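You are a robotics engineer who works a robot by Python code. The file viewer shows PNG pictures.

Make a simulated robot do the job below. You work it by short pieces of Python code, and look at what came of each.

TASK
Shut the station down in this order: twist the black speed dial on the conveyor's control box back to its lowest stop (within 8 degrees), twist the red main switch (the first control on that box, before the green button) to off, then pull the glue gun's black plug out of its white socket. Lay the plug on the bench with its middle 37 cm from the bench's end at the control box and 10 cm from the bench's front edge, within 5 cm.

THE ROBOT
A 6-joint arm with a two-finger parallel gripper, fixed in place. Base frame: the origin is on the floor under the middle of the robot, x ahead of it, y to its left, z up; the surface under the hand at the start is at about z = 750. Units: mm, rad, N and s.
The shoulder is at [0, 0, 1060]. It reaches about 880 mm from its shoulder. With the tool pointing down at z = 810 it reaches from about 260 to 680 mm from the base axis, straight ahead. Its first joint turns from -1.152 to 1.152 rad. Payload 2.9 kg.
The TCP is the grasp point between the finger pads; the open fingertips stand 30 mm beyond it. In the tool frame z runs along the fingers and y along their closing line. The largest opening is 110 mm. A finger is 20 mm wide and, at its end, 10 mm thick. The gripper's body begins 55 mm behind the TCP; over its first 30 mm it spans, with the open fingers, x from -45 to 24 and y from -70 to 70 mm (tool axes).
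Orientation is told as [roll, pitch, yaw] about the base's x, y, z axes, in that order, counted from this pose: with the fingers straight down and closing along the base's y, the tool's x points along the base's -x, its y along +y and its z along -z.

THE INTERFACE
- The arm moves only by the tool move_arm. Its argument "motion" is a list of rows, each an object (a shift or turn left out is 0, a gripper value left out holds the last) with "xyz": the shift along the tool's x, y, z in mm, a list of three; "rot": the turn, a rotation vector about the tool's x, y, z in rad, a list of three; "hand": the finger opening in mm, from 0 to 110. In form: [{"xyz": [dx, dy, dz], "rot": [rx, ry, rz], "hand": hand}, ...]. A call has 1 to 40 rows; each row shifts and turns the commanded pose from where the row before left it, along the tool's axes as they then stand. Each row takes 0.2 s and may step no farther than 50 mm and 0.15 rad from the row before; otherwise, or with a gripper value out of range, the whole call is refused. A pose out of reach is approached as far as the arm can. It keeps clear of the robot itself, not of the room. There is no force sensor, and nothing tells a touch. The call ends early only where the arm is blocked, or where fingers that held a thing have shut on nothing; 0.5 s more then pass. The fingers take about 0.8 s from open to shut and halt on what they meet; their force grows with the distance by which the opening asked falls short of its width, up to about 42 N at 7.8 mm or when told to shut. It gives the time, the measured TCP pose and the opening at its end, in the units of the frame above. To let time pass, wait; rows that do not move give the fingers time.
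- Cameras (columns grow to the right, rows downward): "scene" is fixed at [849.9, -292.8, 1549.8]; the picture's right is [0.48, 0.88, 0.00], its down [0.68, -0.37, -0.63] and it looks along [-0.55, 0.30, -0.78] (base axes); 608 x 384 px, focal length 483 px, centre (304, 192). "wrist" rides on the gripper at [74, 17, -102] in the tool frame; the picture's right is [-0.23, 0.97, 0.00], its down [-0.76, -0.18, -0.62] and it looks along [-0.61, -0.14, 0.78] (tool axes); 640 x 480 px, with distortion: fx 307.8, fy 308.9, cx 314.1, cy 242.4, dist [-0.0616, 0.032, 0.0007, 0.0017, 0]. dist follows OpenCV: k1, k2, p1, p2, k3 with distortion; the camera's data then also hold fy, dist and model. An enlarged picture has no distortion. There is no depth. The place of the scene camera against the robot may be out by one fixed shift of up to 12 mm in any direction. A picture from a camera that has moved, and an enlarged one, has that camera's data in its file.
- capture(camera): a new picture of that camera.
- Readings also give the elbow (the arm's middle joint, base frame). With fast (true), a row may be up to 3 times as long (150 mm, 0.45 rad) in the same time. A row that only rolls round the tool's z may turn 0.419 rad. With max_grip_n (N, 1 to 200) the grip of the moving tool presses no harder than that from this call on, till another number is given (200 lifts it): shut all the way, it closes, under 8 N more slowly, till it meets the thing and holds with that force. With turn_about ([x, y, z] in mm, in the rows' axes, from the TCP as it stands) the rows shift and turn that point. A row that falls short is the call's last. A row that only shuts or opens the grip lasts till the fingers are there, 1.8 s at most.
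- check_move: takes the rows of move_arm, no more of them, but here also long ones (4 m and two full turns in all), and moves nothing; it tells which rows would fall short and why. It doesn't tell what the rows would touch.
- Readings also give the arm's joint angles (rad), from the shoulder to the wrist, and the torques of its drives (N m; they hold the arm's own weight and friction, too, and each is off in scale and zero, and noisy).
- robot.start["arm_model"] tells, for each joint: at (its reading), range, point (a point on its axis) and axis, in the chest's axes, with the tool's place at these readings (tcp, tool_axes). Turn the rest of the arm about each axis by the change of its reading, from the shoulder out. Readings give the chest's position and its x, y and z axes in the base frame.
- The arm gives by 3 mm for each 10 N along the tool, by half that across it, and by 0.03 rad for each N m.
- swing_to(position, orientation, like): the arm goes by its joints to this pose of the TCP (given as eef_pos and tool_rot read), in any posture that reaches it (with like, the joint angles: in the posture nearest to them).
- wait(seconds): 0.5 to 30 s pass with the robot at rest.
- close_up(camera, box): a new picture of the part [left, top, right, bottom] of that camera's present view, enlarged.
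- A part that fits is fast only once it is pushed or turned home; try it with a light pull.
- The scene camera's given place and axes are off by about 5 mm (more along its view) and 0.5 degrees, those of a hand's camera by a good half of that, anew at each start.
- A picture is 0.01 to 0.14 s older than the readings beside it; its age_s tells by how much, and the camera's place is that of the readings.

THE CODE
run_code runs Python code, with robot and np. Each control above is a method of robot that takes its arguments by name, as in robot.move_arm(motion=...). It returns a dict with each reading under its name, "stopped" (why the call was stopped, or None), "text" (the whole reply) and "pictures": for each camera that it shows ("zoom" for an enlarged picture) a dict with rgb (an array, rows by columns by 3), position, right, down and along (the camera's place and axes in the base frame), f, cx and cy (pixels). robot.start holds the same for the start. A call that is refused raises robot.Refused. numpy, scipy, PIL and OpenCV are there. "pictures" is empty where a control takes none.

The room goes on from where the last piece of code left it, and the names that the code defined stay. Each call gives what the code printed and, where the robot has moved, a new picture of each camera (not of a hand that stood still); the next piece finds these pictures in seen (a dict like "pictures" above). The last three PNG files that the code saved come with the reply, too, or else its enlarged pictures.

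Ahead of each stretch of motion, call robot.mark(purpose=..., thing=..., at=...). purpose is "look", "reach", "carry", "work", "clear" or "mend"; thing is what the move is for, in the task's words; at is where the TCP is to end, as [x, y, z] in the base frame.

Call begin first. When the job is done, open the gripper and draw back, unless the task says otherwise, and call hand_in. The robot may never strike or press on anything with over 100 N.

Request:
begin()

```text
The code runs in /workdir/runs/start0.
time_s: 0.0
eef_pos: [439.4, 177.2, 1083.4]
tool_rot: [-0.001, -0.001, 0.0]
grip_width: 109.9
joint angles: [-0.384, 0.415, 0.0, 1.569, 0.0, 1.155, 0.384]
joint torques: [0.57, -10.38, 0.45, -6.54, -0.02, 0.08, -0.05]
elbow: [161.4, 68.4, 1381.4]
chest position: [-0.6, -0.0, 1059.5]
chest axes: [[1.0, 0.0, 0.0], [0.0, 1.0, 0.0], [0.0, 0.0, 1.0]]
at 0 s; pictures: scene, wrist
```

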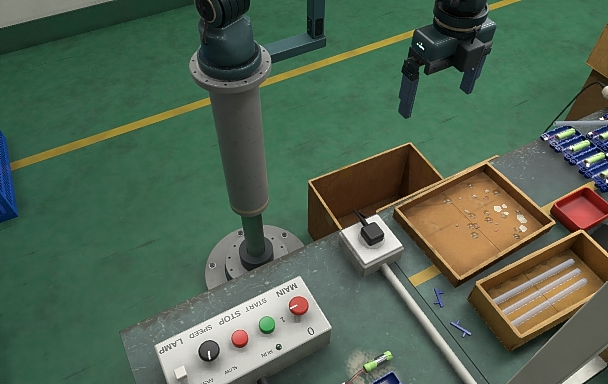

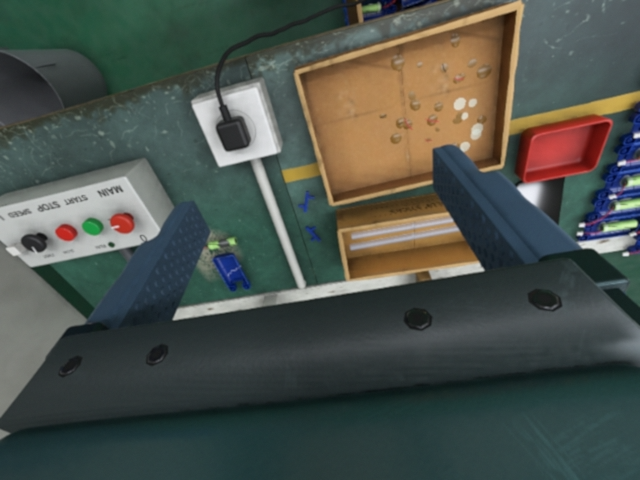

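```python
import cv2, pprint
from PIL import Image
S=robot.start
print({k:(v if k not in('pictures',) else None) for k,v in S.items()})
for c,p in S['pictures'].items():
    print(c,{k:v for k,v in p.items() if k!='rgb'})
def save(p,n): Image.fromarray(np.asarray(p['rgb']).astype(np.uint8)).save(n)
z1=robot.close_up(camera='scene',box=[150,265,340,384])['pictures']['zoom']
z2=robot.close_up(camera='scene',box=[320,195,440,290])['pictures']['zoom']
z3=robot.close_up(camera='scene',box=[100,200,400,384])['pictures']['zoom']
for i,z in enumerate([z1,z2,z3]):
    save(z,f'z{i}.png'); print(z['rgb'].shape,{k:v for k,v in z.items() if k!='rgb'})
```

```text
{'stopped': None, 'text': 'time_s: 0.0\neef_pos: [439.4, 177.2, 1083.4]\ntool_rot: [-0.001, -0.001, 0.0]\ngrip_width: 109.9\njoint angles: [-0.384, 0.415, 0.0, 1.569, 0.0, 1.155, 0.384]\njoint torques: [0.57, -10.38, 0.45, -6.54, -0.02, 0.08, -0.05]\nelbow: [161.4, 68.4, 1381.4]\nchest position: [-0.6, -0.0, 1059.5]\nchest axes: [[1.0, 0.0, 0.0], [0.0, 1.0, 0.0], [0.0, 0.0, 1.0]]', 'time_s': 0.0, 'eef_pos': [439.4, 177.2, 1083.4], 'tool_rot': [-0.001, -0.001, 0.0], 'grip_width': 109.9, 'joint angles': [-0.384, 0.415, 0.0, 1.569, 0.0, 1.155, 0.384], 'joint torques': [0.57, -10.38, 0.45, -6.54, -0.02, 0.08, -0.05], 'elbow': [161.4, 68.4, 1381.4], 'chest position': [-0.6, -0.0, 1059.5], 'chest axes': [[1.0, 0.0, 0.0], [0.0, 1.0, 0.0], [0.0, 0.0, 1.0]], 'pictures': None, 'arm_model': {'at': [-0.38345, 0.41556, 0.0, 1.56992, 0.0, 1.15611, 0.38345], 'range': [[-1.11701, 1.11701], [-1.46608, 2.05949], [0.0, 0.0], [0.03491, 2.56563], [-1.46608, 1.46608], [-2.00713, 2.00713], [-3.00197, 3.00197]], 'point': [[0.0, 0.0, -119.0], [0.0, 0.0, 0.0], [41.2, 16.6, 100.8], [162.2, 65.4, 324.2], [387.1, 156.2, 249.2], [438.5, 176.9, 224.8],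 [438.5, 176.9, 158.8]], 'axis': [[0.0, 0.0, -1.0], [-0.3741, 0.9274, 0.0], [0.0, 0.0, 0.0], [-0.3741, 0.9274, 0.0], [-0.3736, -0.1507, -0.9152], [-0.3742, 0.9274, 0.0], [0.0001, 0.0, -1.0]], 'slides': [False, False, False, False, False, False, False], 'tcp': [438.5, 176.9, 23.8], 'tool_axes': [[-1.0, -0.0001, -0.0001], [-0.0001, 1.0, 0.0], [0.0001, 0.0, -1.0]]}}
scene {'position': array([ 849.9, -292.8, 1549.8]), 'right': array([0.478 , 0.8784, 0.    ]), 'down': array([ 0.6823, -0.3713, -0.6298]), 'along': array([-0.5532,  0.301 , -0.7768]), 'f': 483.0, 'cx': 304.0, 'cy': 192.0, 'age_s': 0.026}
wrist {'position': array([ 364.7,  195.4, 1188.1]), 'right': array([ 2.278e-01,  9.738e-01, -9.000e-04]), 'down': array([ 0.7627, -0.1778,  0.6219]), 'along': array([ 0.6055, -0.1423, -0.7831]), 'f': 307.8, 'cx': 314.1, 'cy': 242.4, 'fy': 308.9, 'dist': array([-0.0616,  0.032 ,  0.0007,  0.0017,  0.    ]), 'model': 'radial', 'age_s': 0.046}
(384, 608, 3) {'position': array([ 849.9, -292.8, 1549.8]), 'right': array([0.478 , 0.8784, 0.    ]), 'down': array([ 0.6823, -0.3713, -0.6298]), 'along': array([-0.5532,  0.301 , -0.7768]), 'f': 1545.6, 'cx': 492.8, 'cy': -230.4, 'age_s': 0.026}
(384, 608, 3) {'position': array([ 849.9, -292.8, 1549.8]), 'right': array([0.478 , 0.8784, 0.    ]), 'down': array([ 0.6823, -0.3713, -0.6298]), 'along': array([-0.5532,  0.301 , -0.7768]), 'f': 1952.4, 'cx': -3.2, 'cy': -12.1, 'age_s': 0.026}
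(384, 608, 3) {'position': array([ 849.9, -292.8, 1549.8]), 'right': array([0.478 , 0.8784, 0.    ]), 'down': array([ 0.6823, -0.3713, -0.6298]), 'along': array([-0.5532,  0.301 , -0.7768]), 'f': 978.9, 'cx': 413.4, 'cy': -5.1, 'age_s': 0.026}
at 0 s; pictures: z0.png, z1.png, z2.png
```

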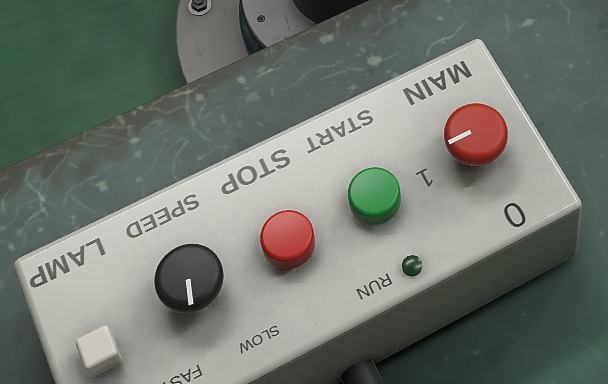

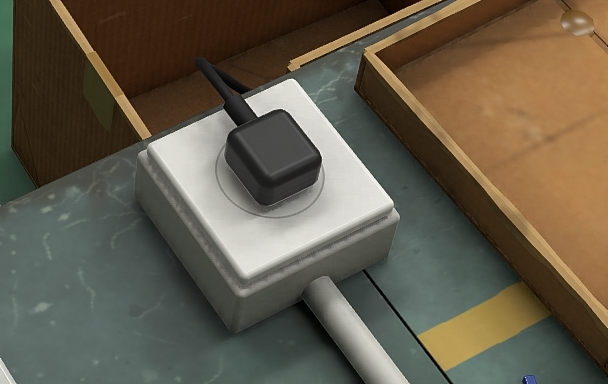

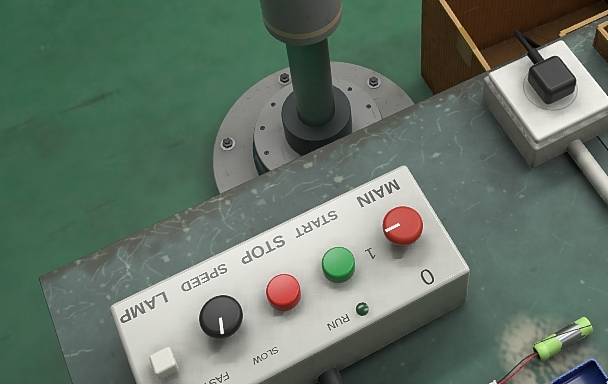

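```python
w1=robot.close_up(camera='wrist',box=[0,150,180,285])['pictures']['zoom']
w2=robot.close_up(camera='wrist',box=[170,60,330,180])['pictures']['zoom']
w3=robot.close_up(camera='wrist',box=[180,0,460,160])['pictures']['zoom']
for i,z in enumerate([w1,w2,w3]):
    save(z,f'z{i}.png'); print(z['rgb'].shape,{k:v for k,v in z.items() if k!='rgb'})
```

```text
(480, 640, 3) {'position': array([ 364.7,  195.4, 1188.1]), 'right': array([ 2.278e-01,  9.738e-01, -9.000e-04]), 'down': array([ 0.7627, -0.1778,  0.6219]), 'along': array([ 0.6055, -0.1423, -0.7831]), 'f': 1040.6, 'cx': 1099.4, 'cy': 327.3, 'age_s': 0.046}
(480, 640, 3) {'position': array([ 364.7,  195.4, 1188.1]), 'right': array([ 2.278e-01,  9.738e-01, -9.000e-04]), 'down': array([ 0.7627, -0.1778,  0.6219]), 'along': array([ 0.6055, -0.1423, -0.7831]), 'f': 1183.8, 'cx': 574.8, 'cy': 719.6, 'age_s': 0.046}
(480, 640, 3) {'position': array([ 364.7,  195.4, 1188.1]), 'right': array([ 2.278e-01,  9.738e-01, -9.000e-04]), 'down': array([ 0.7627, -0.1778,  0.6219]), 'along': array([ 0.6055, -0.1423, -0.7831]), 'f': 682.2, 'cx': 308.1, 'cy': 559.8, 'age_s': 0.046}
at 0 s; pictures: z0.png, z1.png, z2.png
```

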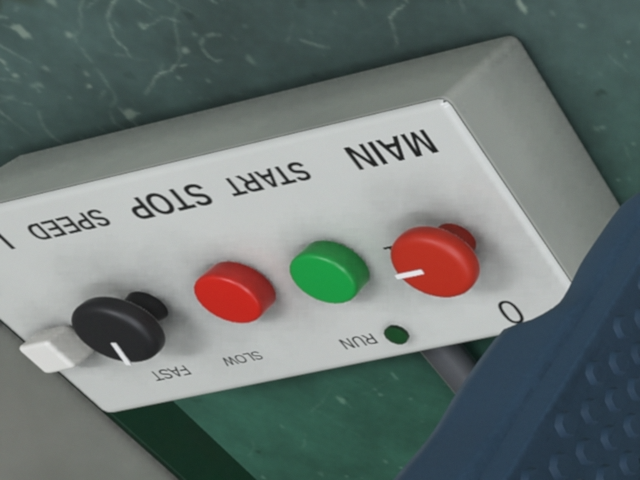

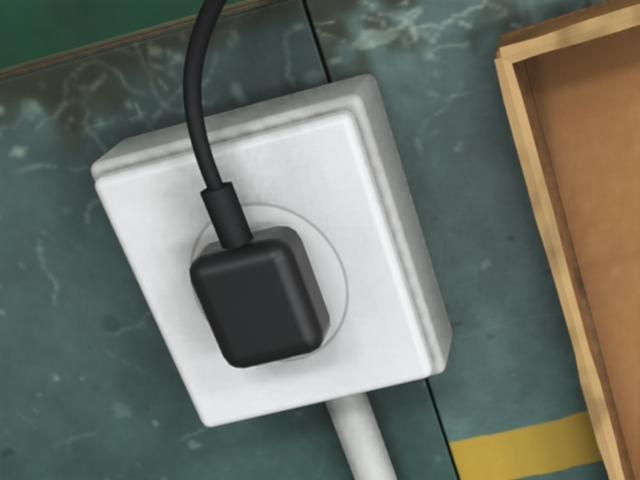

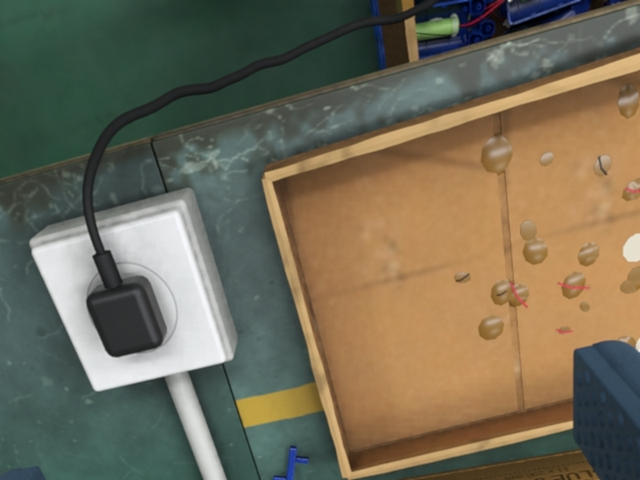

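```python
def ray(p,u,v):
    if 'dist' in p and p.get('dist') is not None:
        K=np.array([[p['f'],0,p['cx']],[0,p.get('fy',p['f']),p['cy']],[0,0,1]])
        x,y=cv2.undistortPoints(np.array([[[u,v]]],float),K,np.array(p['dist'],float))[0,0]
    else:
        x=(u-p['cx'])/p['f']; y=(v-p['cy'])/p['f']
    d=np.array(p['along'])+x*np.array(p['right'])+y*np.array(p['down'])
    return np.array(p['position'],float),d/np.linalg.norm(d)
def onz(p,u,v,z):
    o,d=ray(p,u,v); return o+d*(z-o[2])/d[2]
def tri(*obs):
    A=np.zeros((3,3));b=np.zeros(3);R=[]
    for p,u,v in obs:
        o,d=ray(p,u,v);M=np.eye(3)-np.outer(d,d);A+=M;b+=M@o;R.append((o,M))
    X=np.linalg.solve(A,b)
    return X.round(1),[round(float(np.linalg.norm(M@(X-o))),1) for o,M in R]
def proj(p,X):
    d=np.array(X,float)-np.array(p['position']);c=np.array([d@p['right'],d@p['down'],d@p['along']])
    if 'dist' in p and p.get('dist') is not None:
        K=np.array([[p['f'],0,p['cx']],[0,p.get('fy',p['f']),p['cy']],[0,0,1]])
        return cv2.projectPoints(c[None],np.zeros(3),np.zeros(3),K,np.array(p['dist'],float))[0][0,0]
    return np.array([p['cx']+p['f']*c[0]/c[2],p['cy']+p['f']*c[1]/c[2]])
np.set_printoptions(suppress=True,precision=3,linewidth=150)
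print('dial',tri((z1,189,274),(w1,117,329)))
print('main',tri((z1,476,131),(w1,434,262)))
print('green',tri((z1,374,192),(w1,326,273)))
print('red',tri((z1,288,235),(w1,231,294)))
print('box top corner near',tri((z1,478,39),(w1,446,99)))
print('box top corner far',tri((z1,581,204),(w1,568,288)))
print('led',tri((z1,412,264),(w1,396,335)))
print('0',tri((z1,514,214),(w1,511,312)))
print('plug',tri((z2,273,145),(w2,255,308)))
print('socket corners',tri((z2,148,146),(w2,97,182)),tri((z2,293,79),(w2,350,111)),tri((z2,394,205),(w2,432,372)),tri((z2,243,279),(w2,206,426)))
print('seam/tape',tri((z2,418,336),(w2,451,443)))
print('tray corner',tri((z2,364,50),(w2,498,52)))
for z in (745,750,755):
    print('bench corner',onz(z3,39,279,z),onz(z3,83,384,z),onz(z3,484,72,z),onz(z2,0,207,z), onz(w2,0,78,z),onz(w2,290,0,z))
```

```text
dial (array([ 541.6, -287. ,  834. ]), [1.1, 1.1])
main (array([ 541.8, -132.7,  832.2]), [2.0, 2.0])
green (array([ 541.8, -190.7,  822.1]), [1.5, 1.5])
red (array([ 541.8, -237.4,  823.2]), [1.1, 1.1])
box top corner near (array([ 485. , -101.2,  808.9]), [2.1, 2.1])
box top corner far (array([ 586.1, -102.5,  805.1]), [3.8, 3.8])
led (array([ 581.8, -189.4,  816.4]), [2.1, 2.1])
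0 (array([ 582.8, -132.7,  814.1]), [2.6, 2.6])
plug (array([467.6,  63. , 810.3]), [3.5, 3.5])
socket corners (array([426.2,  21.7, 785.2]), [2.4, 2.4]) (array([425. , 106.3, 782.3]), [3.3, 3.3]) (array([509.5, 106. , 785.7]), [4.0, 4.0]) (array([509.9,  21.4, 787.7]), [3.3, 3.3])
seam/tape (array([554.8,  95.3, 743.8]), [4.3, 4.3])
tray corner (array([421.1, 154. , 771.3]), [3.8, 3.8])
bench corner [ 398.68 -412.5   745.  ] [ 502.535 -404.897  745.   ] [397.069  33.547 745.   ] [398.014 -45.16  745.   ] [396.959  -9.889 745.   ] [397.933  92.92  745.   ]
bench corner [ 401.483 -411.757  750.   ] [ 504.693 -404.201  750.   ] [399.883  31.519 750.   ] [400.822 -46.698 750.   ] [396.595  -7.572 750.   ] [397.558  94.076 750.   ]
bench corner [ 404.286 -411.013  755.   ] [ 506.851 -403.505  755.   ] [402.696  29.492 755.   ] [403.629 -48.237 755.   ] [396.231  -5.256 755.   ] [397.183  95.232 755.   ]
at 0 s; pictures: none, as the robot has not moved
```

```python
z4=robot.close_up(camera='scene',box=[100,315,210,384])['pictures']['zoom']
z5=robot.close_up(camera='scene',box=[170,325,265,384])['pictures']['zoom']
z6=robot.close_up(camera='scene',box=[245,280,345,343])['pictures']['zoom']
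for i,z in enumerate([z4,z5,z6]):
    save(z,f'z{i}.png')
```

```text
at 0 s; pictures: z0.png, z1.png, z2.png
```

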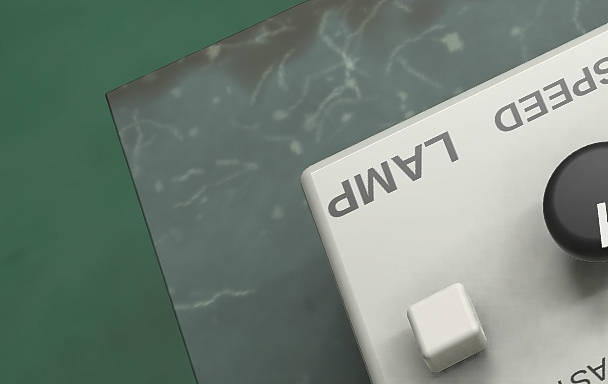

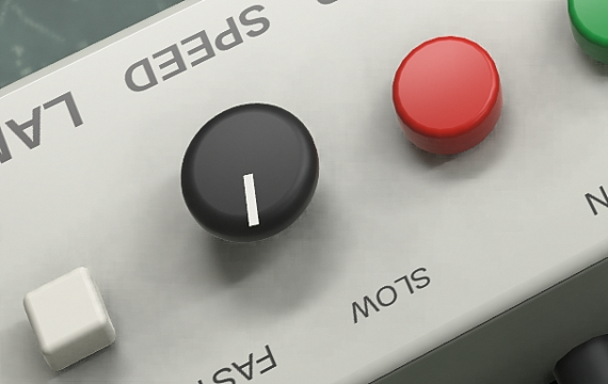

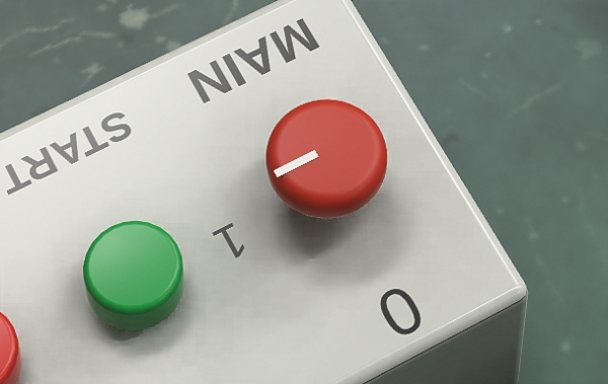

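```python
print('bench',onz(z4,106,94,750),onz(z4,195,384,750),onz(z4,303,0,750))
zt=834
c=onz(z5,249,163,zt);a=onz(z5,248,175,zt);b=onz(z5,254,225,zt)
print('dial',c,a,b,np.degrees(np.arctan2(*(b-a)[[1,0]])))
print('dial dia',np.linalg.norm(onz(z5,181,180,828)-onz(z5,319,163,828)),onz(z5,250,172,828))
for zz in (808,811,814):
  for n,uv in dict(slow=(391,294),fastF=(265,358)).items():
    q=onz(z5,*uv,zz);print(zz,n,q,np.degrees(np.arctan2(*(q-c)[[1,0]])))
c=onz(z6,327,150,zt);a=onz(z6,317,154,zt);b=onz(z6,275,174,zt)
print('main',c,a,b,np.degrees(np.arctan2(*(b-a)[[1,0]])))
print('main dia',np.linalg.norm(onz(z6,266,158,828)-onz(z6,387,158,828)))
for n,uv in dict(one=(230,240),zero=(400,312)).items():
    q=onz(z6,*uv,811);print(n,q,np.degrees(np.arctan2(*(q-c)[[1,0]])))
print('lamp',onz(z5,67,312,823),tri((z5,67,312),(w1,46,356)))
print('red dia',np.linalg.norm(onz(z5,392,95,820)-onz(z5,502,95,820)))
# rectified top view
def rect(p,z,x0,x1,y0,y1,s):
    ys=np.arange(y1,y0,-1/s);xs=np.arange(x1,x0,-1/s)
    X,Y=np.meshgrid(xs,ys,indexing='ij')
    P=np.stack([X,Y,np.full_like(X,z)],-1)-np.array(p['position'])
    a=P@p['right'];b=P@p['down'];c=P@p['along'];x=a/c;y=b/c
    fy=p.get('fy',p['f'])
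    if p.get('dist') is not None:
        k1,k2,p1,p2,k3=p['dist'];r2=x*x+y*y;k=1+k1*r2+k2*r2**2+k3*r2**3
        x,y=x*k+2*p1*x*y+p2*(r2+2*x*x),y*k+p1*(r2+2*y*y)+2*p2*x*y
    return cv2.remap(np.asarray(p['rgb']).astype(np.uint8),(p['cx']+p['f']*x).astype(np.float32),(p['cy']+fy*y).astype(np.float32),cv2.INTER_CUBIC)
Image.fromarray(rect(z1,811,470,610,-380,-90,3)).save('r0.png')
sc=robot.capture(camera='scene')['pictures']['scene']
Image.fromarray(rect(sc,750,200,800,-450,700,1)).save('r1.png')
z7=robot.close_up(camera='scene',box=[470,60,608,200])['pictures']['zoom'];save(z7,'r2.png')
```

```text
bench [ 400.237 -411.586  750.   ] [ 500.307 -412.278  750.   ] [ 399.196 -347.881  750.   ]
dial [ 540.243 -287.686  834.   ] [ 542.825 -288.953  834.   ] [ 554.578 -292.087  834.   ] -14.930659402047267
dial dia 32.50427784084542 [ 539.8   -288.237  828.   ]
808 slow [ 574.892 -269.54   808.   ] 27.641083538794117
808 fastF [ 574.512 -301.409  808.   ] -21.823126554918908
811 slow [ 576.004 -269.635  811.   ] 26.783855676492564
811 fastF [ 575.626 -301.374  811.   ] -21.14902206257536
814 slow [ 577.116 -269.729  814.   ] 25.966358774558707
814 fastF [ 576.739 -301.339  814.   ] -20.510420970789035
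main [ 540.442 -133.956  834.   ] [ 540.189 -136.811  834.   ] [ 539.931 -149.162  834.   ] -91.19286159255792
main dia 32.14100978483759
one [ 541.05  -163.857  811.   ] -88.8359164421894
zero [ 580.253 -133.753  811.   ] 0.2927069604985619
lamp [ 548.317 -337.734  823.   ] (array([ 550.7, -337.3,  828.5]), [0.1, 0.1])
red dia 26.821001205529875
at 0 s; pictures: r0.png, r1.png, r2.png
```

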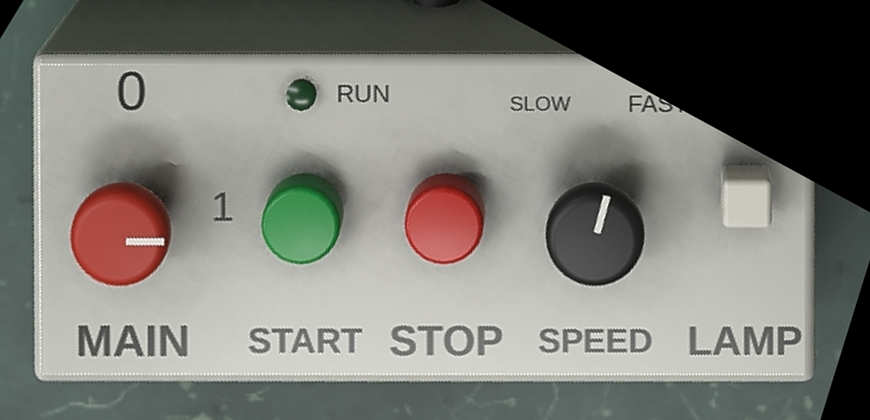

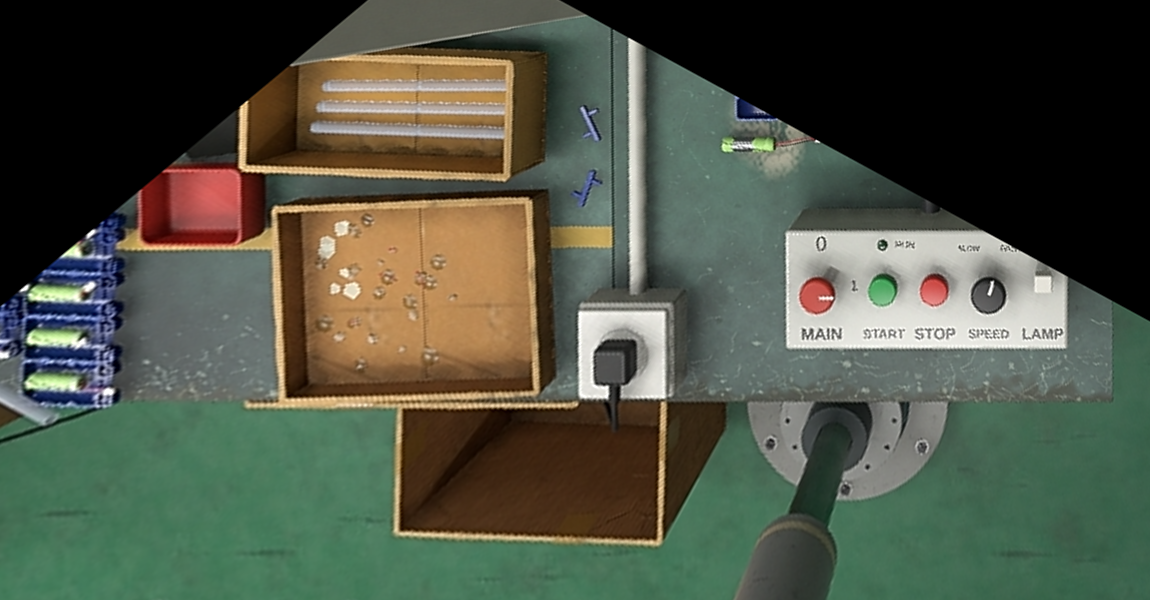

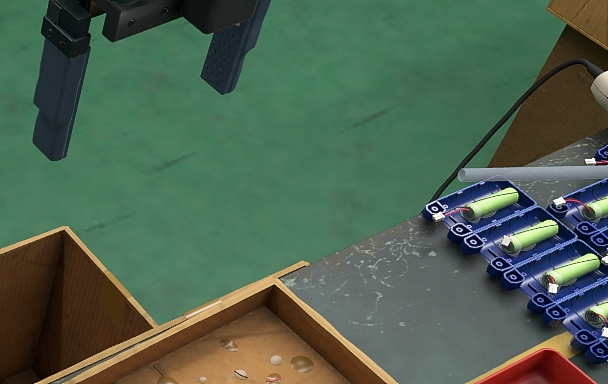

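```python
w4=robot.close_up(camera='wrist',box=[0,200,300,440])['pictures']['zoom'];save(w4,'r0.png')
from scipy.spatial.transform import Rotation as Rot
R0=np.diag([-1.,1,-1])
def Rof(rpy): return Rot.from_euler('xyz',rpy).as_matrix()@R0
cur={'p':np.array(S['eef_pos'],float),'R':Rof([0,0,0]),'h':110}
for uv in [(0,330),(110,412),(180,480),(172,402),(255,480)]:
    print(uv,onz(w1,*uv,750),onz(w1,*uv,0))
print(proj(w1,[364.7,195.4,0]))
def rel(p0,Ra,p1,Rb): return {'xyz':(Ra.T@(np.array(p1)-p0)).tolist(),'rot':Rot.from_matrix(Ra.T@Rb).as_rotvec().tolist()}
Ra=Rof([0,0,-1.57])
rows=[rel(cur['p'],cur['R'],[541,-287,900],Ra),{'xyz':[0,0,50]},{'rot':[0,0,-3.0]}]
print(robot.check_move(motion=rows)['text'])
z8=robot.close_up(camera='scene',box=[370,0,540,130])['pictures']['zoom'];save(z8,'r1.png')
for X in ([449.4,122.2,1053.4],[449.4,112.2,1053.4],[429.4,112.2,1053.4],[449.4,232.2,1053.4],[429.4,232.2,1053.4],[449.4,242.2,1053.4]): print(X,proj(z8,X))
```

```text
(0, 330) [ 570.582 -462.19   750.   ] [  923.039 -1587.943     0.   ]
(110, 412) [ 634.754 -452.901  750.   ] [ 1097.069 -1562.752     0.   ]
(180, 480) [ 691.923 -456.807  750.   ] [ 1252.11  -1573.344     0.   ]
(172, 402) [ 636.254 -412.128  750.   ] [ 1101.138 -1452.178     0.   ]
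(255, 480) [ 702.3   -412.254  750.   ] [ 1280.252 -1452.521     0.   ]
[1100.596 -499.094]
every row is in reach
[449.4, 122.2, 1053.4] [195.339 343.533]
[449.4, 112.2, 1053.4] [179.542 349.876]
[429.4, 112.2, 1053.4] [156.308 326.818]
[449.4, 232.2, 1053.4] [360.899 277.054]
[429.4, 232.2, 1053.4] [336.161 256.108]
[449.4, 242.2, 1053.4] [375.242 271.295]
at 0 s; pictures: scene, wrist, r0.png, r1.png
```

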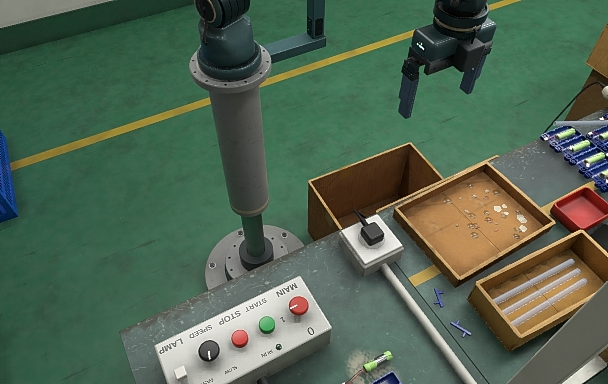

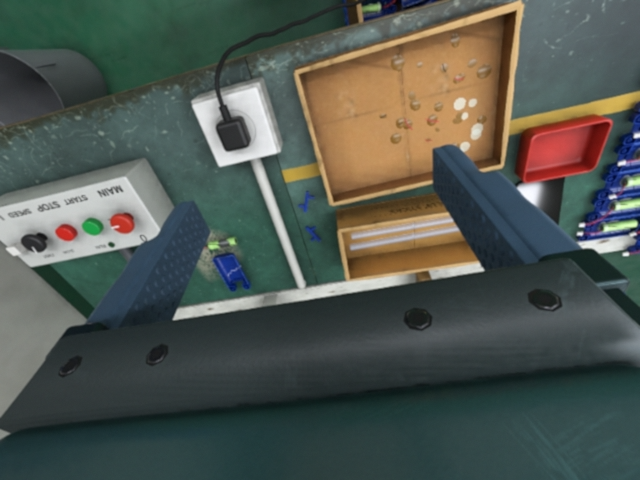

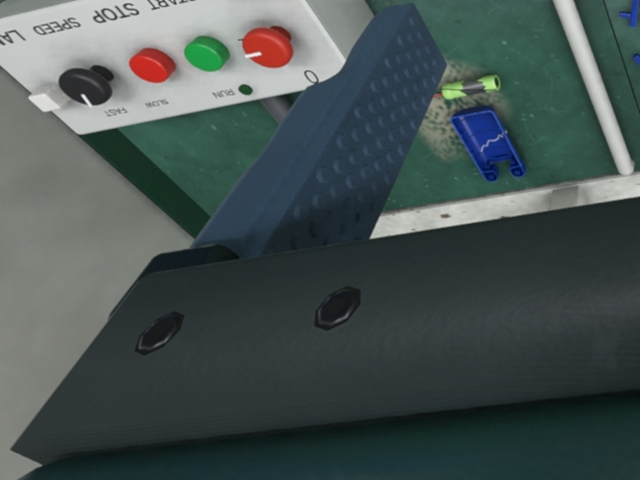

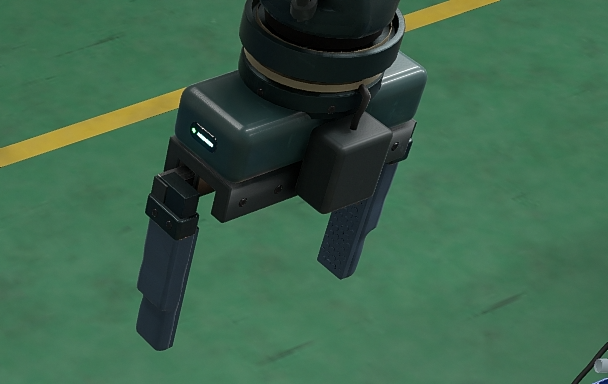

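```python
from scipy.interpolate import CubicSpline
cur={'p':np.array(S['eef_pos'],float),'yaw':0.0,'h':110.}
def show(r):
    print({k:r[k] for k in ('time_s','eef_pos','tool_rot','grip_width','joint angles','joint torques','stopped')})
def rows_for(poses):
    p=cur['p'].copy();y=cur['yaw'];rows=[]
    for q,yy,h in poses:
        r=rel(p,Rof([0,0,y]),q,Rof([0,0,yy]))
        if h is not None: r['hand']=float(h)
        rows.append(r);p=np.array(q,float);y=yy
    return rows
def run(poses,**kw):
    r=robot.move_arm(motion=rows_for(poses),**kw)
    cur['p']=np.array(poses[-1][0],float);cur['yaw']=poses[-1][1]
    hs=[h for _,_,h in poses if h is not None]
    if hs: cur['h']=hs[-1]
    show(r);print('cmd',cur)
    if r['stopped']: print(r['text'])
    return r
def ease(n,a=0.3):
    t=np.linspace(0,1,2001);v=np.minimum(1,np.minimum(t,1-t)/a+0.15);s=np.cumsum(v);s=(s-s[0])/(s[-1]-s[0])
    return np.interp(np.arange(1,n+1)/n,t,s)
def path(ctrl,yaw=None,h=None,step=45,rstep=0.14,nmin=2,p0=None,y0=None):
    from math import comb
    P=np.array([cur['p'] if p0 is None else p0]+list(ctrl),float);k=len(P)-1
    y0=cur['yaw'] if y0 is None else y0
    yaw=y0 if yaw is None else yaw
    t=np.linspace(0,1,400);C=sum(comb(k,i)*(t**i*(1-t)**(k-i))[:,None]*P[i] for i in range(k+1))
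    L=np.r_[0,np.cumsum(np.linalg.norm(np.diff(C,axis=0),axis=1))]+t*1e-9
    for n in range(nmin,41):
        s=ease(n);d=np.diff(np.r_[0,s]).max()
        if d*L[-1]<=step and d*abs(yaw-y0)<=rstep: break
    return [(np.array([np.interp(u*L[-1],L,C[:,j]) for j in range(3)]),y0+u*(yaw-y0),h) for u in s]
tgt=[543,-284,905]
robot.mark(purpose='reach',thing='black speed dial',at=[543,-284,850])
ps=path([[520,-200,1030],tgt],yaw=-np.pi/2,h=56);print(len(ps))
r=run(ps)
A1=r['pictures'].get('wrist') or robot.capture(camera='wrist')['pictures']['wrist']
u,v=proj(A1,[543,-284,830]);print(u,v)
a1=robot.close_up(camera='wrist',box=[int(u-100),int(v-75),int(u+100),int(v+75)])['pictures']['zoom'];save(a1,'r0.png')
```

```text
15
{'time_s': 3.5, 'eef_pos': [542.3, -285.4, 905.9], 'tool_rot': [-0.001, -0.002, -1.569], 'grip_width': 56.4, 'joint angles': [0.483, 1.002, 0.0, 1.072, 0.003, 1.068, 1.084], 'joint torques': [0.2, -15.49, 0.52, -6.1, 0.12, 0.01, -0.11], 'stopped': None}
cmd {'p': array([ 543., -284.,  905.]), 'yaw': np.float64(-1.5707963267948966), 'h': 56}
316.2469347223635 154.30107003472173
at 4 s; pictures: scene, wrist, r0.png
```

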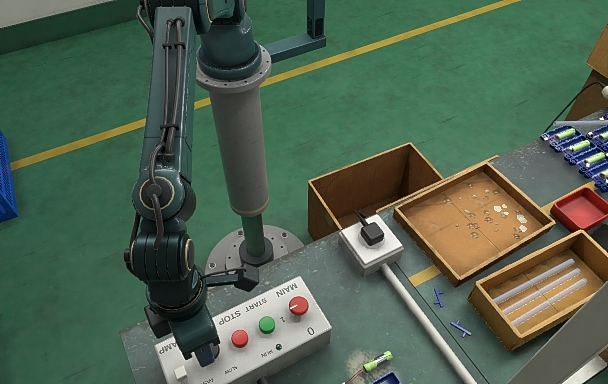

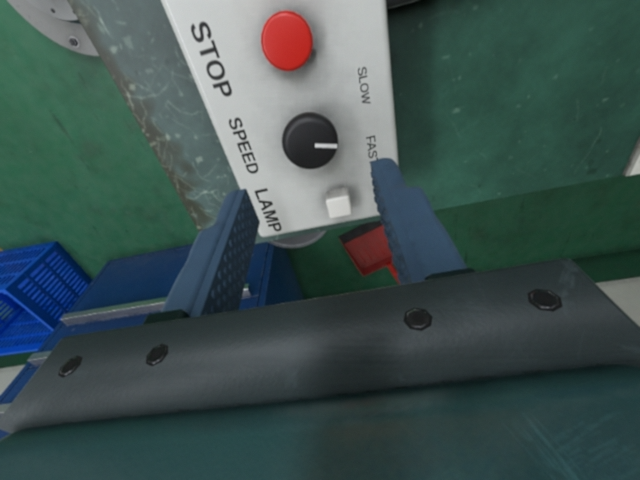

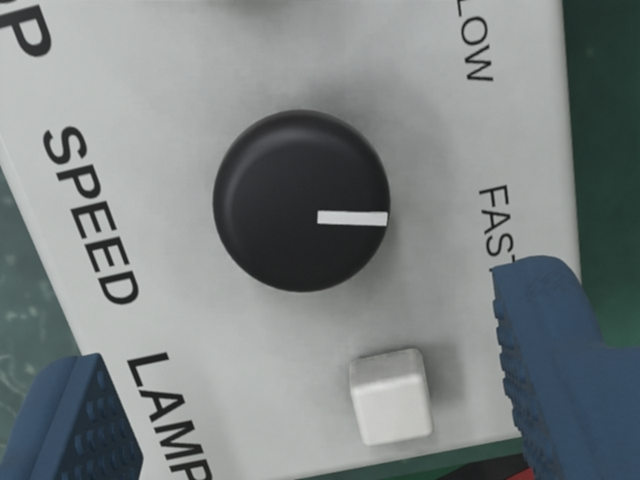

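```python
print({k:v for k,v in A1.items() if k!='rgb'})
print('ptr inner',tri((a1,318,217),(w1,114,343)),tri((a1,318,217),(z5,248,175)),tri((a1,318,217),(w1,114,343),(z5,248,175)))
print('ptr outer',tri((a1,387,219),(w1,127,364)),tri((a1,387,219),(z5,254,225)))
print('lamp',tri((a1,394,411),(w1,46,356)),tri((a1,394,411),(z5,67,312)))
print('red',tri((A1,287,42),(w1,231,294)),tri((A1,287,42),(z5,446,87)))
print('slow',tri((A1,364,85),(w1,243,358)),tri((A1,364,85),(z5,391,294)))
print('speed',tri((a1,90,217),(w1,69,225)),tri((a1,90,217),(z5,198,48)))
for zz in (824,828,832,836):
    print(zz,onz(a1,301.5,201,zz),np.linalg.norm(onz(a1,213,201,zz)-onz(a1,390,201,zz)),onz(a1,318,217,zz),onz(a1,387,219,zz))
# finger tips for the camera's own calibration
Rm=Rof(r['tool_rot']);pm=np.array(r['eef_pos'])
for t in ([10,28.2,30],[-10,28.2,30],[10,-28.2,30],[-10,-28.2,30]):
    print(t,proj(a1,pm+Rm@np.array(t)),proj(A1,pm+Rm@np.array(t)))
print('bench corner',onz(A1,197,229,750),onz(A1,440,211,750),onz(A1,620,177,750),onz(A1,100,55,750))
a2=robot.close_up(camera='wrist',box=[200,130,440,310])['pictures']['zoom']
im=np.array(a2['rgb']).astype(np.uint8).copy()
for t in ([10,28.2,30],[-10,28.2,30],[10,-28.2,30],[-10,-28.2,30],[10,38.2,30],[10,-38.2,30],[10,28.2,0],[10,-28.2,0]):
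    q=proj(a2,pm+Rm@np.array(t));cv2.circle(im,(int(q[0]),int(q[1])),2,(255,255,0),-1)
Image.fromarray(im).save('r0.png')
```

```text
{'position': array([ 558.9, -211. , 1009. ]), 'right': array([ 0.974, -0.227, -0.001]), 'down': array([-0.177, -0.761,  0.625]), 'along': array([-0.143, -0.608, -0.781]), 'f': 307.8, 'cx': 314.1, 'cy': 242.4, 'fy': 308.9, 'dist': array([-0.062,  0.032,  0.001,  0.002,  0.   ]), 'model': 'radial', 'age_s': 0.048}
ptr inner (array([ 543.2, -273.2,  847.3]), [2.2, 2.2]) (array([ 539.5, -286.2,  817.9]), [4.2, 4.2]) (array([ 544.6, -283.5,  837.6]), [7.5, 3.1, 5.5])
ptr outer (array([ 554.3, -276.1,  848. ]), [2.6, 2.6]) (array([ 553. , -288.9,  821.2]), [4.6, 4.6])
lamp (array([ 548.1, -322. ,  836.8]), [2.8, 2.8]) (array([ 546.9, -336.9,  813.2]), [2.8, 2.8])
red (array([ 540. , -224.3,  832.3]), [2.3, 2.3]) (array([ 536.9, -231.2,  807. ]), [6.8, 6.8])
slow (array([ 575.2, -253.5,  826. ]), [1.9, 1.9]) (array([ 576.3, -263.8,  802.5]), [6.4, 6.4])
speed (array([ 497.6, -272. ,  824.3]), [2.3, 2.3]) (array([ 482.4, -286.9,  776.5]), [2.0, 2.0])
824 [ 540.688 -276.868  824.   ] 34.319722963262564 [ 543.09  -280.683  824.   ] [ 556.184 -284.145  824.   ]
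828 [ 541.082 -275.444  828.   ] 33.57767489919205 [ 543.432 -279.177  828.   ] [ 556.242 -282.563  828.   ]
832 [ 541.476 -274.02   832.   ] 32.835626835121545 [ 543.774 -277.67   832.   ] [ 556.301 -280.982  832.   ]
836 [ 541.869 -272.595  836.   ] 32.09357877105091 [ 544.115 -276.163  836.   ] [ 556.36 -279.4   836.  ]
[10, 28.2, 30] [492.315 274.924] [370.428 163.801]
[-10, 28.2, 30] [507.074 390.082] [375.243 200.344]
[10, -28.2, 30] [128.551 353.292] [254.99  188.709]
[-10, -28.2, 30] [169.853 456.833] [267.954 221.625]
bench corner [ 395.67  -367.205  750.   ] [ 643.783 -402.042  750.   ] [ 809.292 -400.981  750.   ] [ 396.865 -203.642  750.   ]
at 4 s; pictures: r0.png
```

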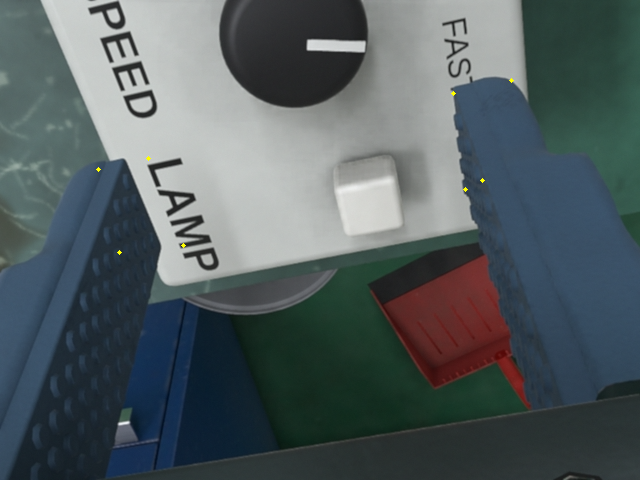

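```python
rA=r
s9=robot.close_up(camera='scene',box=[135,255,285,384])['pictures']['zoom'];save(s9,'r0.png')
a3=robot.close_up(camera='wrist',box=[160,0,420,195])['pictures']['zoom'];save(a3,'r1.png')
W0=S['pictures']['wrist']
def crop(p,u,v,r=20,k=8):
    im=np.asarray(p['rgb']).astype(np.uint8)
    M=np.array([[k,0,-(u-r)*k],[0,k,-(v-r)*k]],float)
    o=cv2.warpAffine(im,M,(2*r*k,2*r*k),flags=cv2.INTER_CUBIC)
    cv2.drawMarker(o,(r*k,r*k),(255,255,0),cv2.MARKER_CROSS,10,1);return o
Image.fromarray(np.vstack([np.hstack([crop(W0,193,201),crop(W0,433,149),crop(W0,210,231)]),np.hstack([crop(A1,246,189),crop(A1,370,161),crop(A1,259,221)])])).save('r2.png')
```

```text
at 4 s; pictures: r0.png, r1.png, r2.png
```

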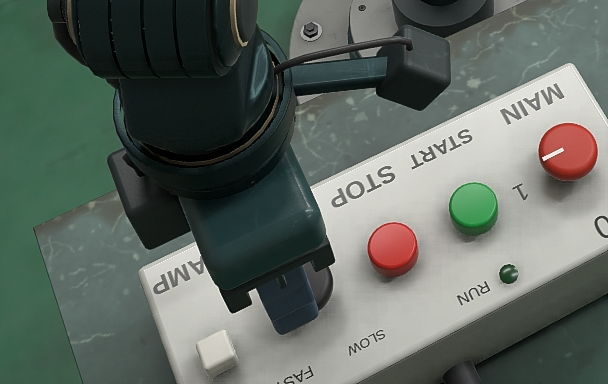

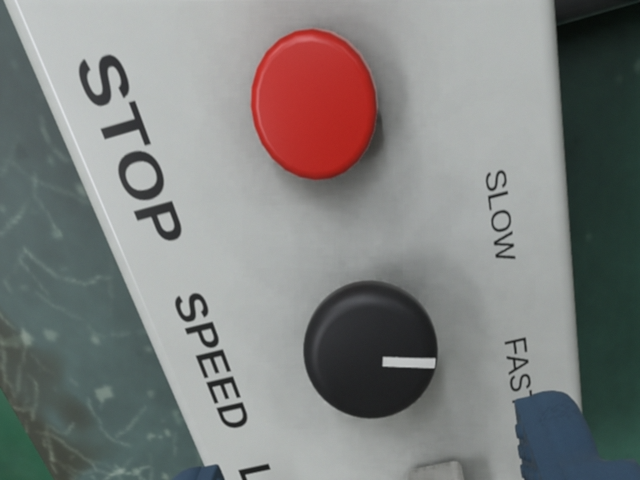

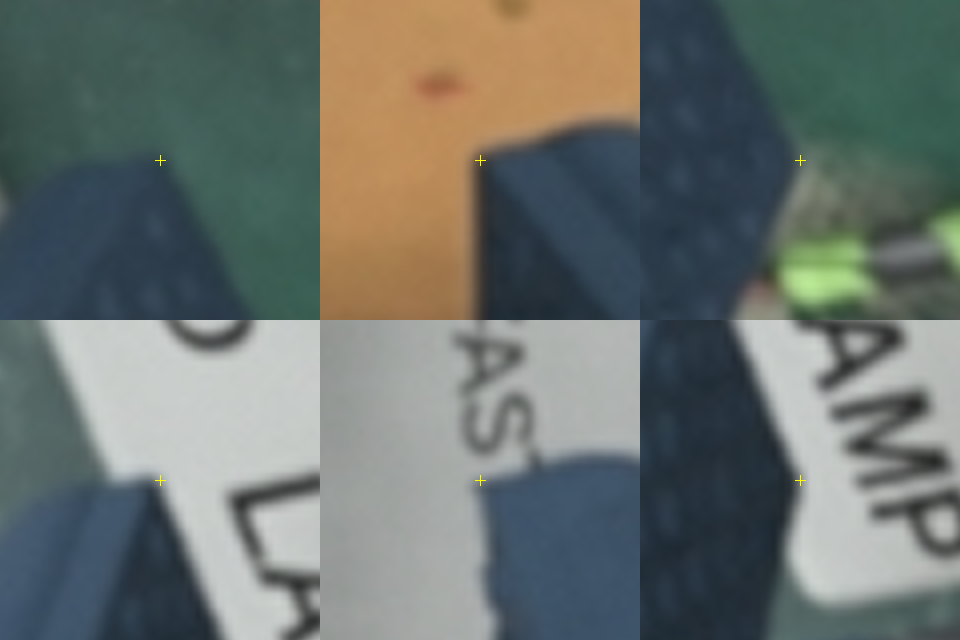

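```python
from scipy.optimize import least_squares
def patch(p,X,half,s=4):
    im=rect(p,X[2],X[0]-half,X[0]+half,X[1]-half,X[1]+half,s)
    return cv2.GaussianBlur(cv2.cvtColor(im,cv2.COLOR_RGB2GRAY).astype(np.float32),(0,0),1.5)
def match(pa,uv,pb,z,half=9,search=14,guess=None,s=4):
    X=onz(pa,*uv,z);T=patch(pa,X,half,s)
    G=X if guess is None else onz(pb,*guess,z)
    I=patch(pb,G,half+search,s)
    m=cv2.matchTemplate(I,T,cv2.TM_CCOEFF_NORMED);_,mx,_,(j,i)=cv2.minMaxLoc(m)
    Y=G+np.array([search-i/s,search-j/s,0])
    return proj(pb,Y),mx
feats={}
for n,uv in dict(ST=(114,103),OP=(150,200),SP=(198,325),ED=(224,400),SLOW=(500,215),FA=(516,358)).items():
    o=[(a3,*uv,'w')]
    for pb,kk in ((w1,'w'),(z1,'s')):
        q,mx=match(a3,uv,pb,818);print(n,kk,q,round(mx,2))
        if mx>0.7:o.append((pb,*q,kk))
    feats[n]=o
for n,uv in dict(MAIN=(391,149),START=(268,179),RUN=(358,342)).items():
    q,mx=match(w1,uv,z1,812);print(n,q,round(mx,2))
    feats[n]=[(w1,*uv,'w'),(z1,*q,'s')]
feats['ptr_in']=[(a1,318,217,'w'),(w1,114,343,'w'),(z5,248,175,'s')]
feats['ptr_out']=[(a1,387,219,'w'),(w1,127,364,'w'),(z5,254,225,'s')]
feats['mptr_in']=[(w1,423,272,'w'),(z6,317,154,'s')]
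feats['mptr_out']=[(w1,395,277,'w'),(z6,275,174,'s')]
feats['lamp']=[(a1,394,411,'w'),(w1,46,356,'w'),(z5,67,312,'s')]
feats['red']=[(a3,314,104,'w'),(w1,231,294,'w'),(z5,446,87,'s')]
feats['sk1']=[(z2,148,146,'s'),(w2,97,182,'w')]
feats['sk2']=[(z2,293,79,'s'),(w2,350,111,'w')]
feats['sk3']=[(z2,394,205,'s'),(w2,432,372,'w')]
feats['sk4']=[(z2,243,279,'s'),(w2,206,426,'w')]
feats['tape']=[(z2,418,336,'s'),(w2,451,443,'w')]
feats['plug']=[(z2,273,145,'s'),(w2,255,308,'w')]
fing=[(W0,S,192.7,200.3,1,-1,'w'),(W0,S,432.7,148.2,1,1,'w'),(W0,S,209.7,231,-1,-1,'w'),
      (A1,rA,245.3,188.5,1,-1,'w'),(A1,rA,369.8,161,1,1,'w'),(A1,rA,259,221,-1,-1,'w'),
      (z8,S,342,279,-1,1,'s'),(z8,S,317,259,1,1,'s')]
def corr(p,k,x):
    o=x[:6] if k=='w' else x[6:12]
    B=np.stack([p['right'],p['down'],p['along']],1);B2=B@Rot.from_rotvec(o[3:]*1e-3).as_matrix()
    q=dict(p);q['position']=np.array(p['position'])+B@o[:3];q['right'],q['down'],q['along']=B2.T;return q
def BA(verbose=True):
    names=list(feats)
    X0=np.concatenate([np.zeros(15)]+[tri(*[o[:3] for o in feats[n]])[0] for n in names])
    def res(x):
        e=list(x[:3]/2.5)+list(x[3:6]/5)+list(x[6:9]/8)+list(x[9:12]/8)+[x[12]/1.5,x[13]/1,x[14]/1]
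        for i,n in enumerate(names):
            X=x[15+3*i:18+3*i]
            for p,u,v,k in feats[n]:
                dist=np.linalg.norm(X-p['position'])
                e+=list((proj(corr(p,k,x),X)-[u,v])/p['f']*dist/0.8)
            if n=='tape' or n.startswith('bench'): e.append((X[2]-750)/3)
        for p,rr,u,v,sx,sy,k in fing:
            X=np.array(rr['eef_pos'])+Rof(rr['tool_rot'])@np.array([sx*(10+x[13]),sy*(rr['grip_width']/2+x[12]),30+x[14]])
            e+=list((proj(corr(p,k,x),X)-[u,v])/p['f']*np.linalg.norm(X-p['position'])/0.5)
        return np.array(e)
    so=least_squares(res,X0);x=so.x
    sd=np.sqrt(np.diag(np.linalg.inv(so.jac.T@so.jac)))
    print('cost',so.cost,len(so.fun)-len(x),x[:15])
    if verbose:
        for i,n in enumerate(names): print(n,x[15+3*i:18+3*i].round(1),sd[15+3*i:18+3*i].round(1))
    return x
cal=BA()
```

```text
ST w [189.335 197.062] 1.0
ST s [318.264 139.465] 0.68
OP w [149.179 205.586] 0.99
OP s [269.391 163.62 ] 0.6
SP w [ 88.716 219.401] 0.99
SP s [184.449 205.313] 0.58
ED w [ 45.766 227.402] 0.99
ED s [156.222 216.891] 0.79
SLOW w [242.543 357.772] 0.95
SLOW s [266.144 335.033] 0.54
FA w [177.163 370.549] 0.97
FA s [246.462 343.556] 0.37
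MAIN [437.302  81.949] 0.98
START [339.242 130.427] 0.98
RUN [373.467 287.429] 0.94
cost 35.636166606324814 48 [ 1.545  0.923  6.098  3.451  0.502  1.891  9.296 -6.385 -0.456 -3.716  2.204  3.926  1.531 -0.352 -1.06 ]
ST [ 500.2 -217.4  816.1] [0.6 0.7 1.8]
OP [ 499.9 -236.6  816.1] [0.6 0.8 1.8]
SP [ 499.8 -266.   816.2] [0.6 0.9 2. ]
ED [ 499.  -283.5  818.9] [0.5 0.9 2. ]
SLOW [ 578.5 -258.2  816.2] [0.6 1.1 2.2]
FA [ 578.1 -293.   816.5] [0.7 1.5 2.5]
MAIN [ 500.2 -123.9  815. ] [0.7 0.8 1.8]
START [ 500.6 -181.   815.2] [0.6 0.8 1.9]
RUN [ 583.  -201.5  815.3] [0.7 0.9 2. ]
ptr_in [ 546.  -278.3  838.4] [0.5 1.  2. ]
ptr_out [ 557.3 -281.7  838.6] [0.5 1.  2. ]
mptr_in [ 543.9 -126.9  838.3] [0.7 0.8 1.8]
mptr_out [ 543.5 -139.4  838.4] [0.6 0.8 1.8]
lamp [ 550.9 -327.5  828.1] [0.5 1.2 2.1]
red [ 542.6 -227.5  823.9] [0.5 0.7 1.9]
sk1 [429.7  29.3 790.8] [0.8 0.7 1.9]
sk2 [429.1 112.3 788.6] [0.9 0.7 1.9]
sk3 [512.2 112.  790.1] [1.  0.7 1.8]
sk4 [512.2  28.8 791.7] [0.9 0.7 1.8]
tape [557.1 101.3 747.8] [1.1 0.8 1.7]
plug [470.7  69.9 815.3] [0.8 0.7 1.7]
at 4 s; pictures: none, as the robot has not moved
```

```python
robot.mark(purpose='reach',thing='black speed dial',at=[543,-277,852])
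r=run(path([[543.5,-276.6,885],[543.5,-276.6,852]],h=48,step=18))
def look(r,X,w=160,name='r0.png'):
    W=robot.capture(camera='wrist')['pictures']['wrist']
    u,v=proj(corr(W,'w',cal),X);h=w*3//4
    l=int(np.clip(u-w/2,0,640-w));t=int(np.clip(v-h/2,0,480-h))
    z=robot.close_up(camera='wrist',box=[l,t,l+w,t+h])['pictures']['zoom']
    if name: save(z,name)
    return W,z
def pointer(z,C,zt=838.4,name='r1.png'):
    q=corr(z,'w',cal);s=10;H=25
    im=rect(q,zt,C[0]-H,C[0]+H,C[1]-H,C[1]+H,s)
    ii,jj=np.mgrid[:im.shape[0],:im.shape[1]];X=C[0]+H-ii/s;Y=C[1]+H-jj/s
    m=(im.min(-1)>140)&(np.hypot(X-C[0],Y-C[1])<13)
    n,lab,st,_=cv2.connectedComponentsWithStats(m.astype(np.uint8))
    if name:
        o=im.copy();cv2.circle(o,(H*s,H*s),16*s,(255,255,0),1);cv2.circle(o,(H*s,H*s),2,(255,255,0),-1);Image.fromarray(o).save(name)
    if n<2: return None
    m=lab==1+np.argmax(st[1:,4]);P=np.stack([X[m],Y[m]],1);c=P.mean(0);d=np.linalg.svd(P-c,full_matrices=False)[2][0]
    if d@(c-C[:2])<0:d=-d
    return round(np.degrees(np.arctan2(d[1],d[0])),1),round(np.degrees(np.arctan2(*(c-C[:2])[::-1])),1)
DIAL=np.array([542.9,-277.4,838.4])
rB=r;B1,b1=look(r,DIAL);print(pointer(b1,DIAL))
```

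```text
{'time_s': 4.7, 'eef_pos': [543.5, -276.8, 852.0], 'tool_rot': [-0.001, -0.002, -1.569], 'grip_width': 48.2, 'joint angles': [0.471, 1.077, 0.0, 1.107, 0.003, 0.96, 1.098], 'joint torques': [1.24, -14.62, 0.51, -6.28, 0.0, 0.0, -0.11], 'stopped': None}
cmd {'p': array([ 543.5, -276.6,  852. ]), 'yaw': np.float64(-1.5707963267948966), 'h': 48}
(np.float64(-15.3), np.float64(-19.9))
at 5 s; pictures: scene, wrist, r0.png, r1.png
```

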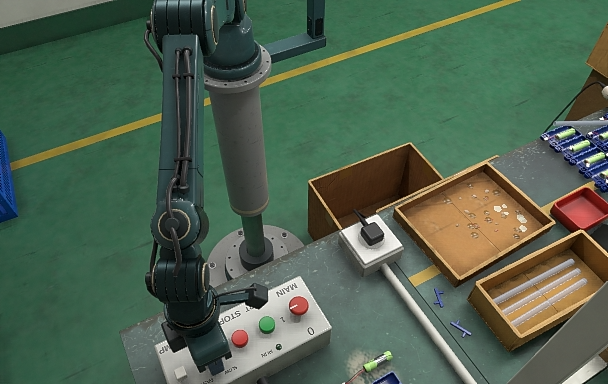

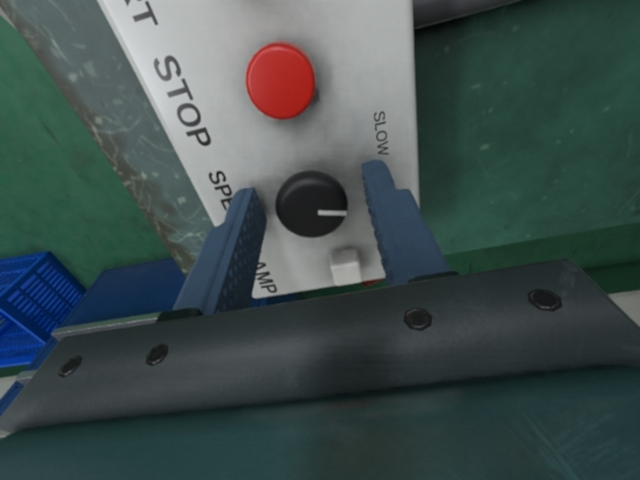

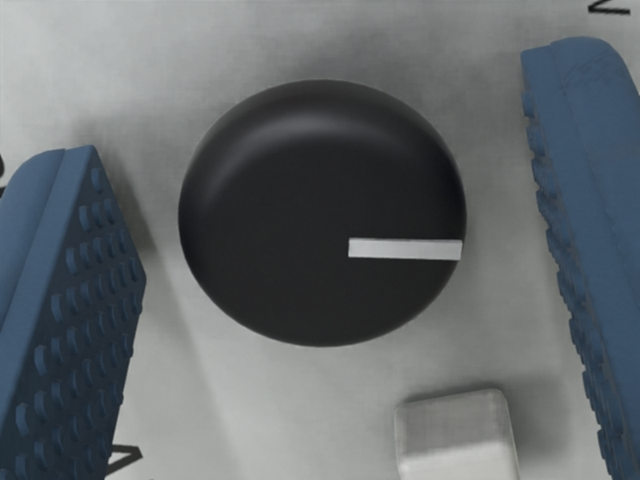

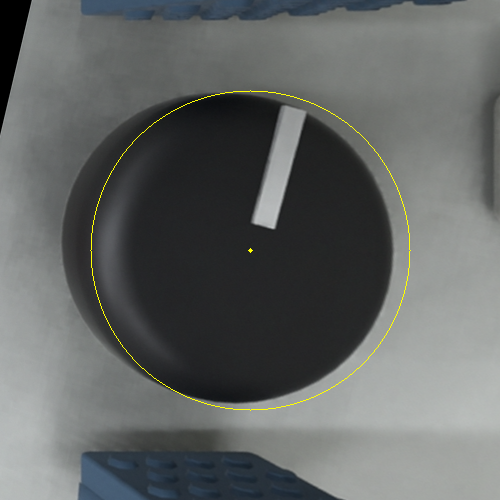

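```python
robot.mark(purpose='work',thing='black speed dial',at=[543,-277,852])
r=robot.move_arm(motion=[{'hand':0}],max_grip_n=12);show(r)
cur['h']=0
_,b=look(r,DIAL,name=None);print(pointer(b,DIAL,name=None))
def twist(deg,rstep=0.14):
    return run(path([cur['p']],yaw=cur['yaw']+np.radians(deg),rstep=rstep))
r=twist(40)
_,b2=look(r,DIAL);print(pointer(b2,DIAL),np.degrees(r['tool_rot'][2]))
```

```text
{'time_s': 6.5, 'eef_pos': [543.6, -277.2, 851.6], 'tool_rot': [-0.001, -0.002, -1.569], 'grip_width': 31.8, 'joint angles': [0.471, 1.079, 0.0, 1.105, 0.003, 0.96, 1.098], 'joint torques': [0.63, -15.2, 0.44, -5.95, 0.02, 0.09, -0.05], 'stopped': None}
(np.float64(-19.2), np.float64(-22.9))
{'time_s': 8.2, 'eef_pos': [543.7, -277.1, 851.6], 'tool_rot': [-0.001, -0.007, -0.87], 'grip_width': 31.8, 'joint angles': [0.469, 1.073, 0.0, 1.115, 0.007, 0.946, 0.394], 'joint torques': [0.66, -16.55, 0.45, -5.1, 0.03, 0.62, -0.12], 'stopped': None}
cmd {'p': array([ 543.5, -276.6,  852. ]), 'yaw': np.float64(-0.8726646259971648), 'h': 0}
(np.float64(27.4), np.float64(26.0)) -49.84732817638162
at 8 s; pictures: scene, wrist, r0.png, r1.png
```

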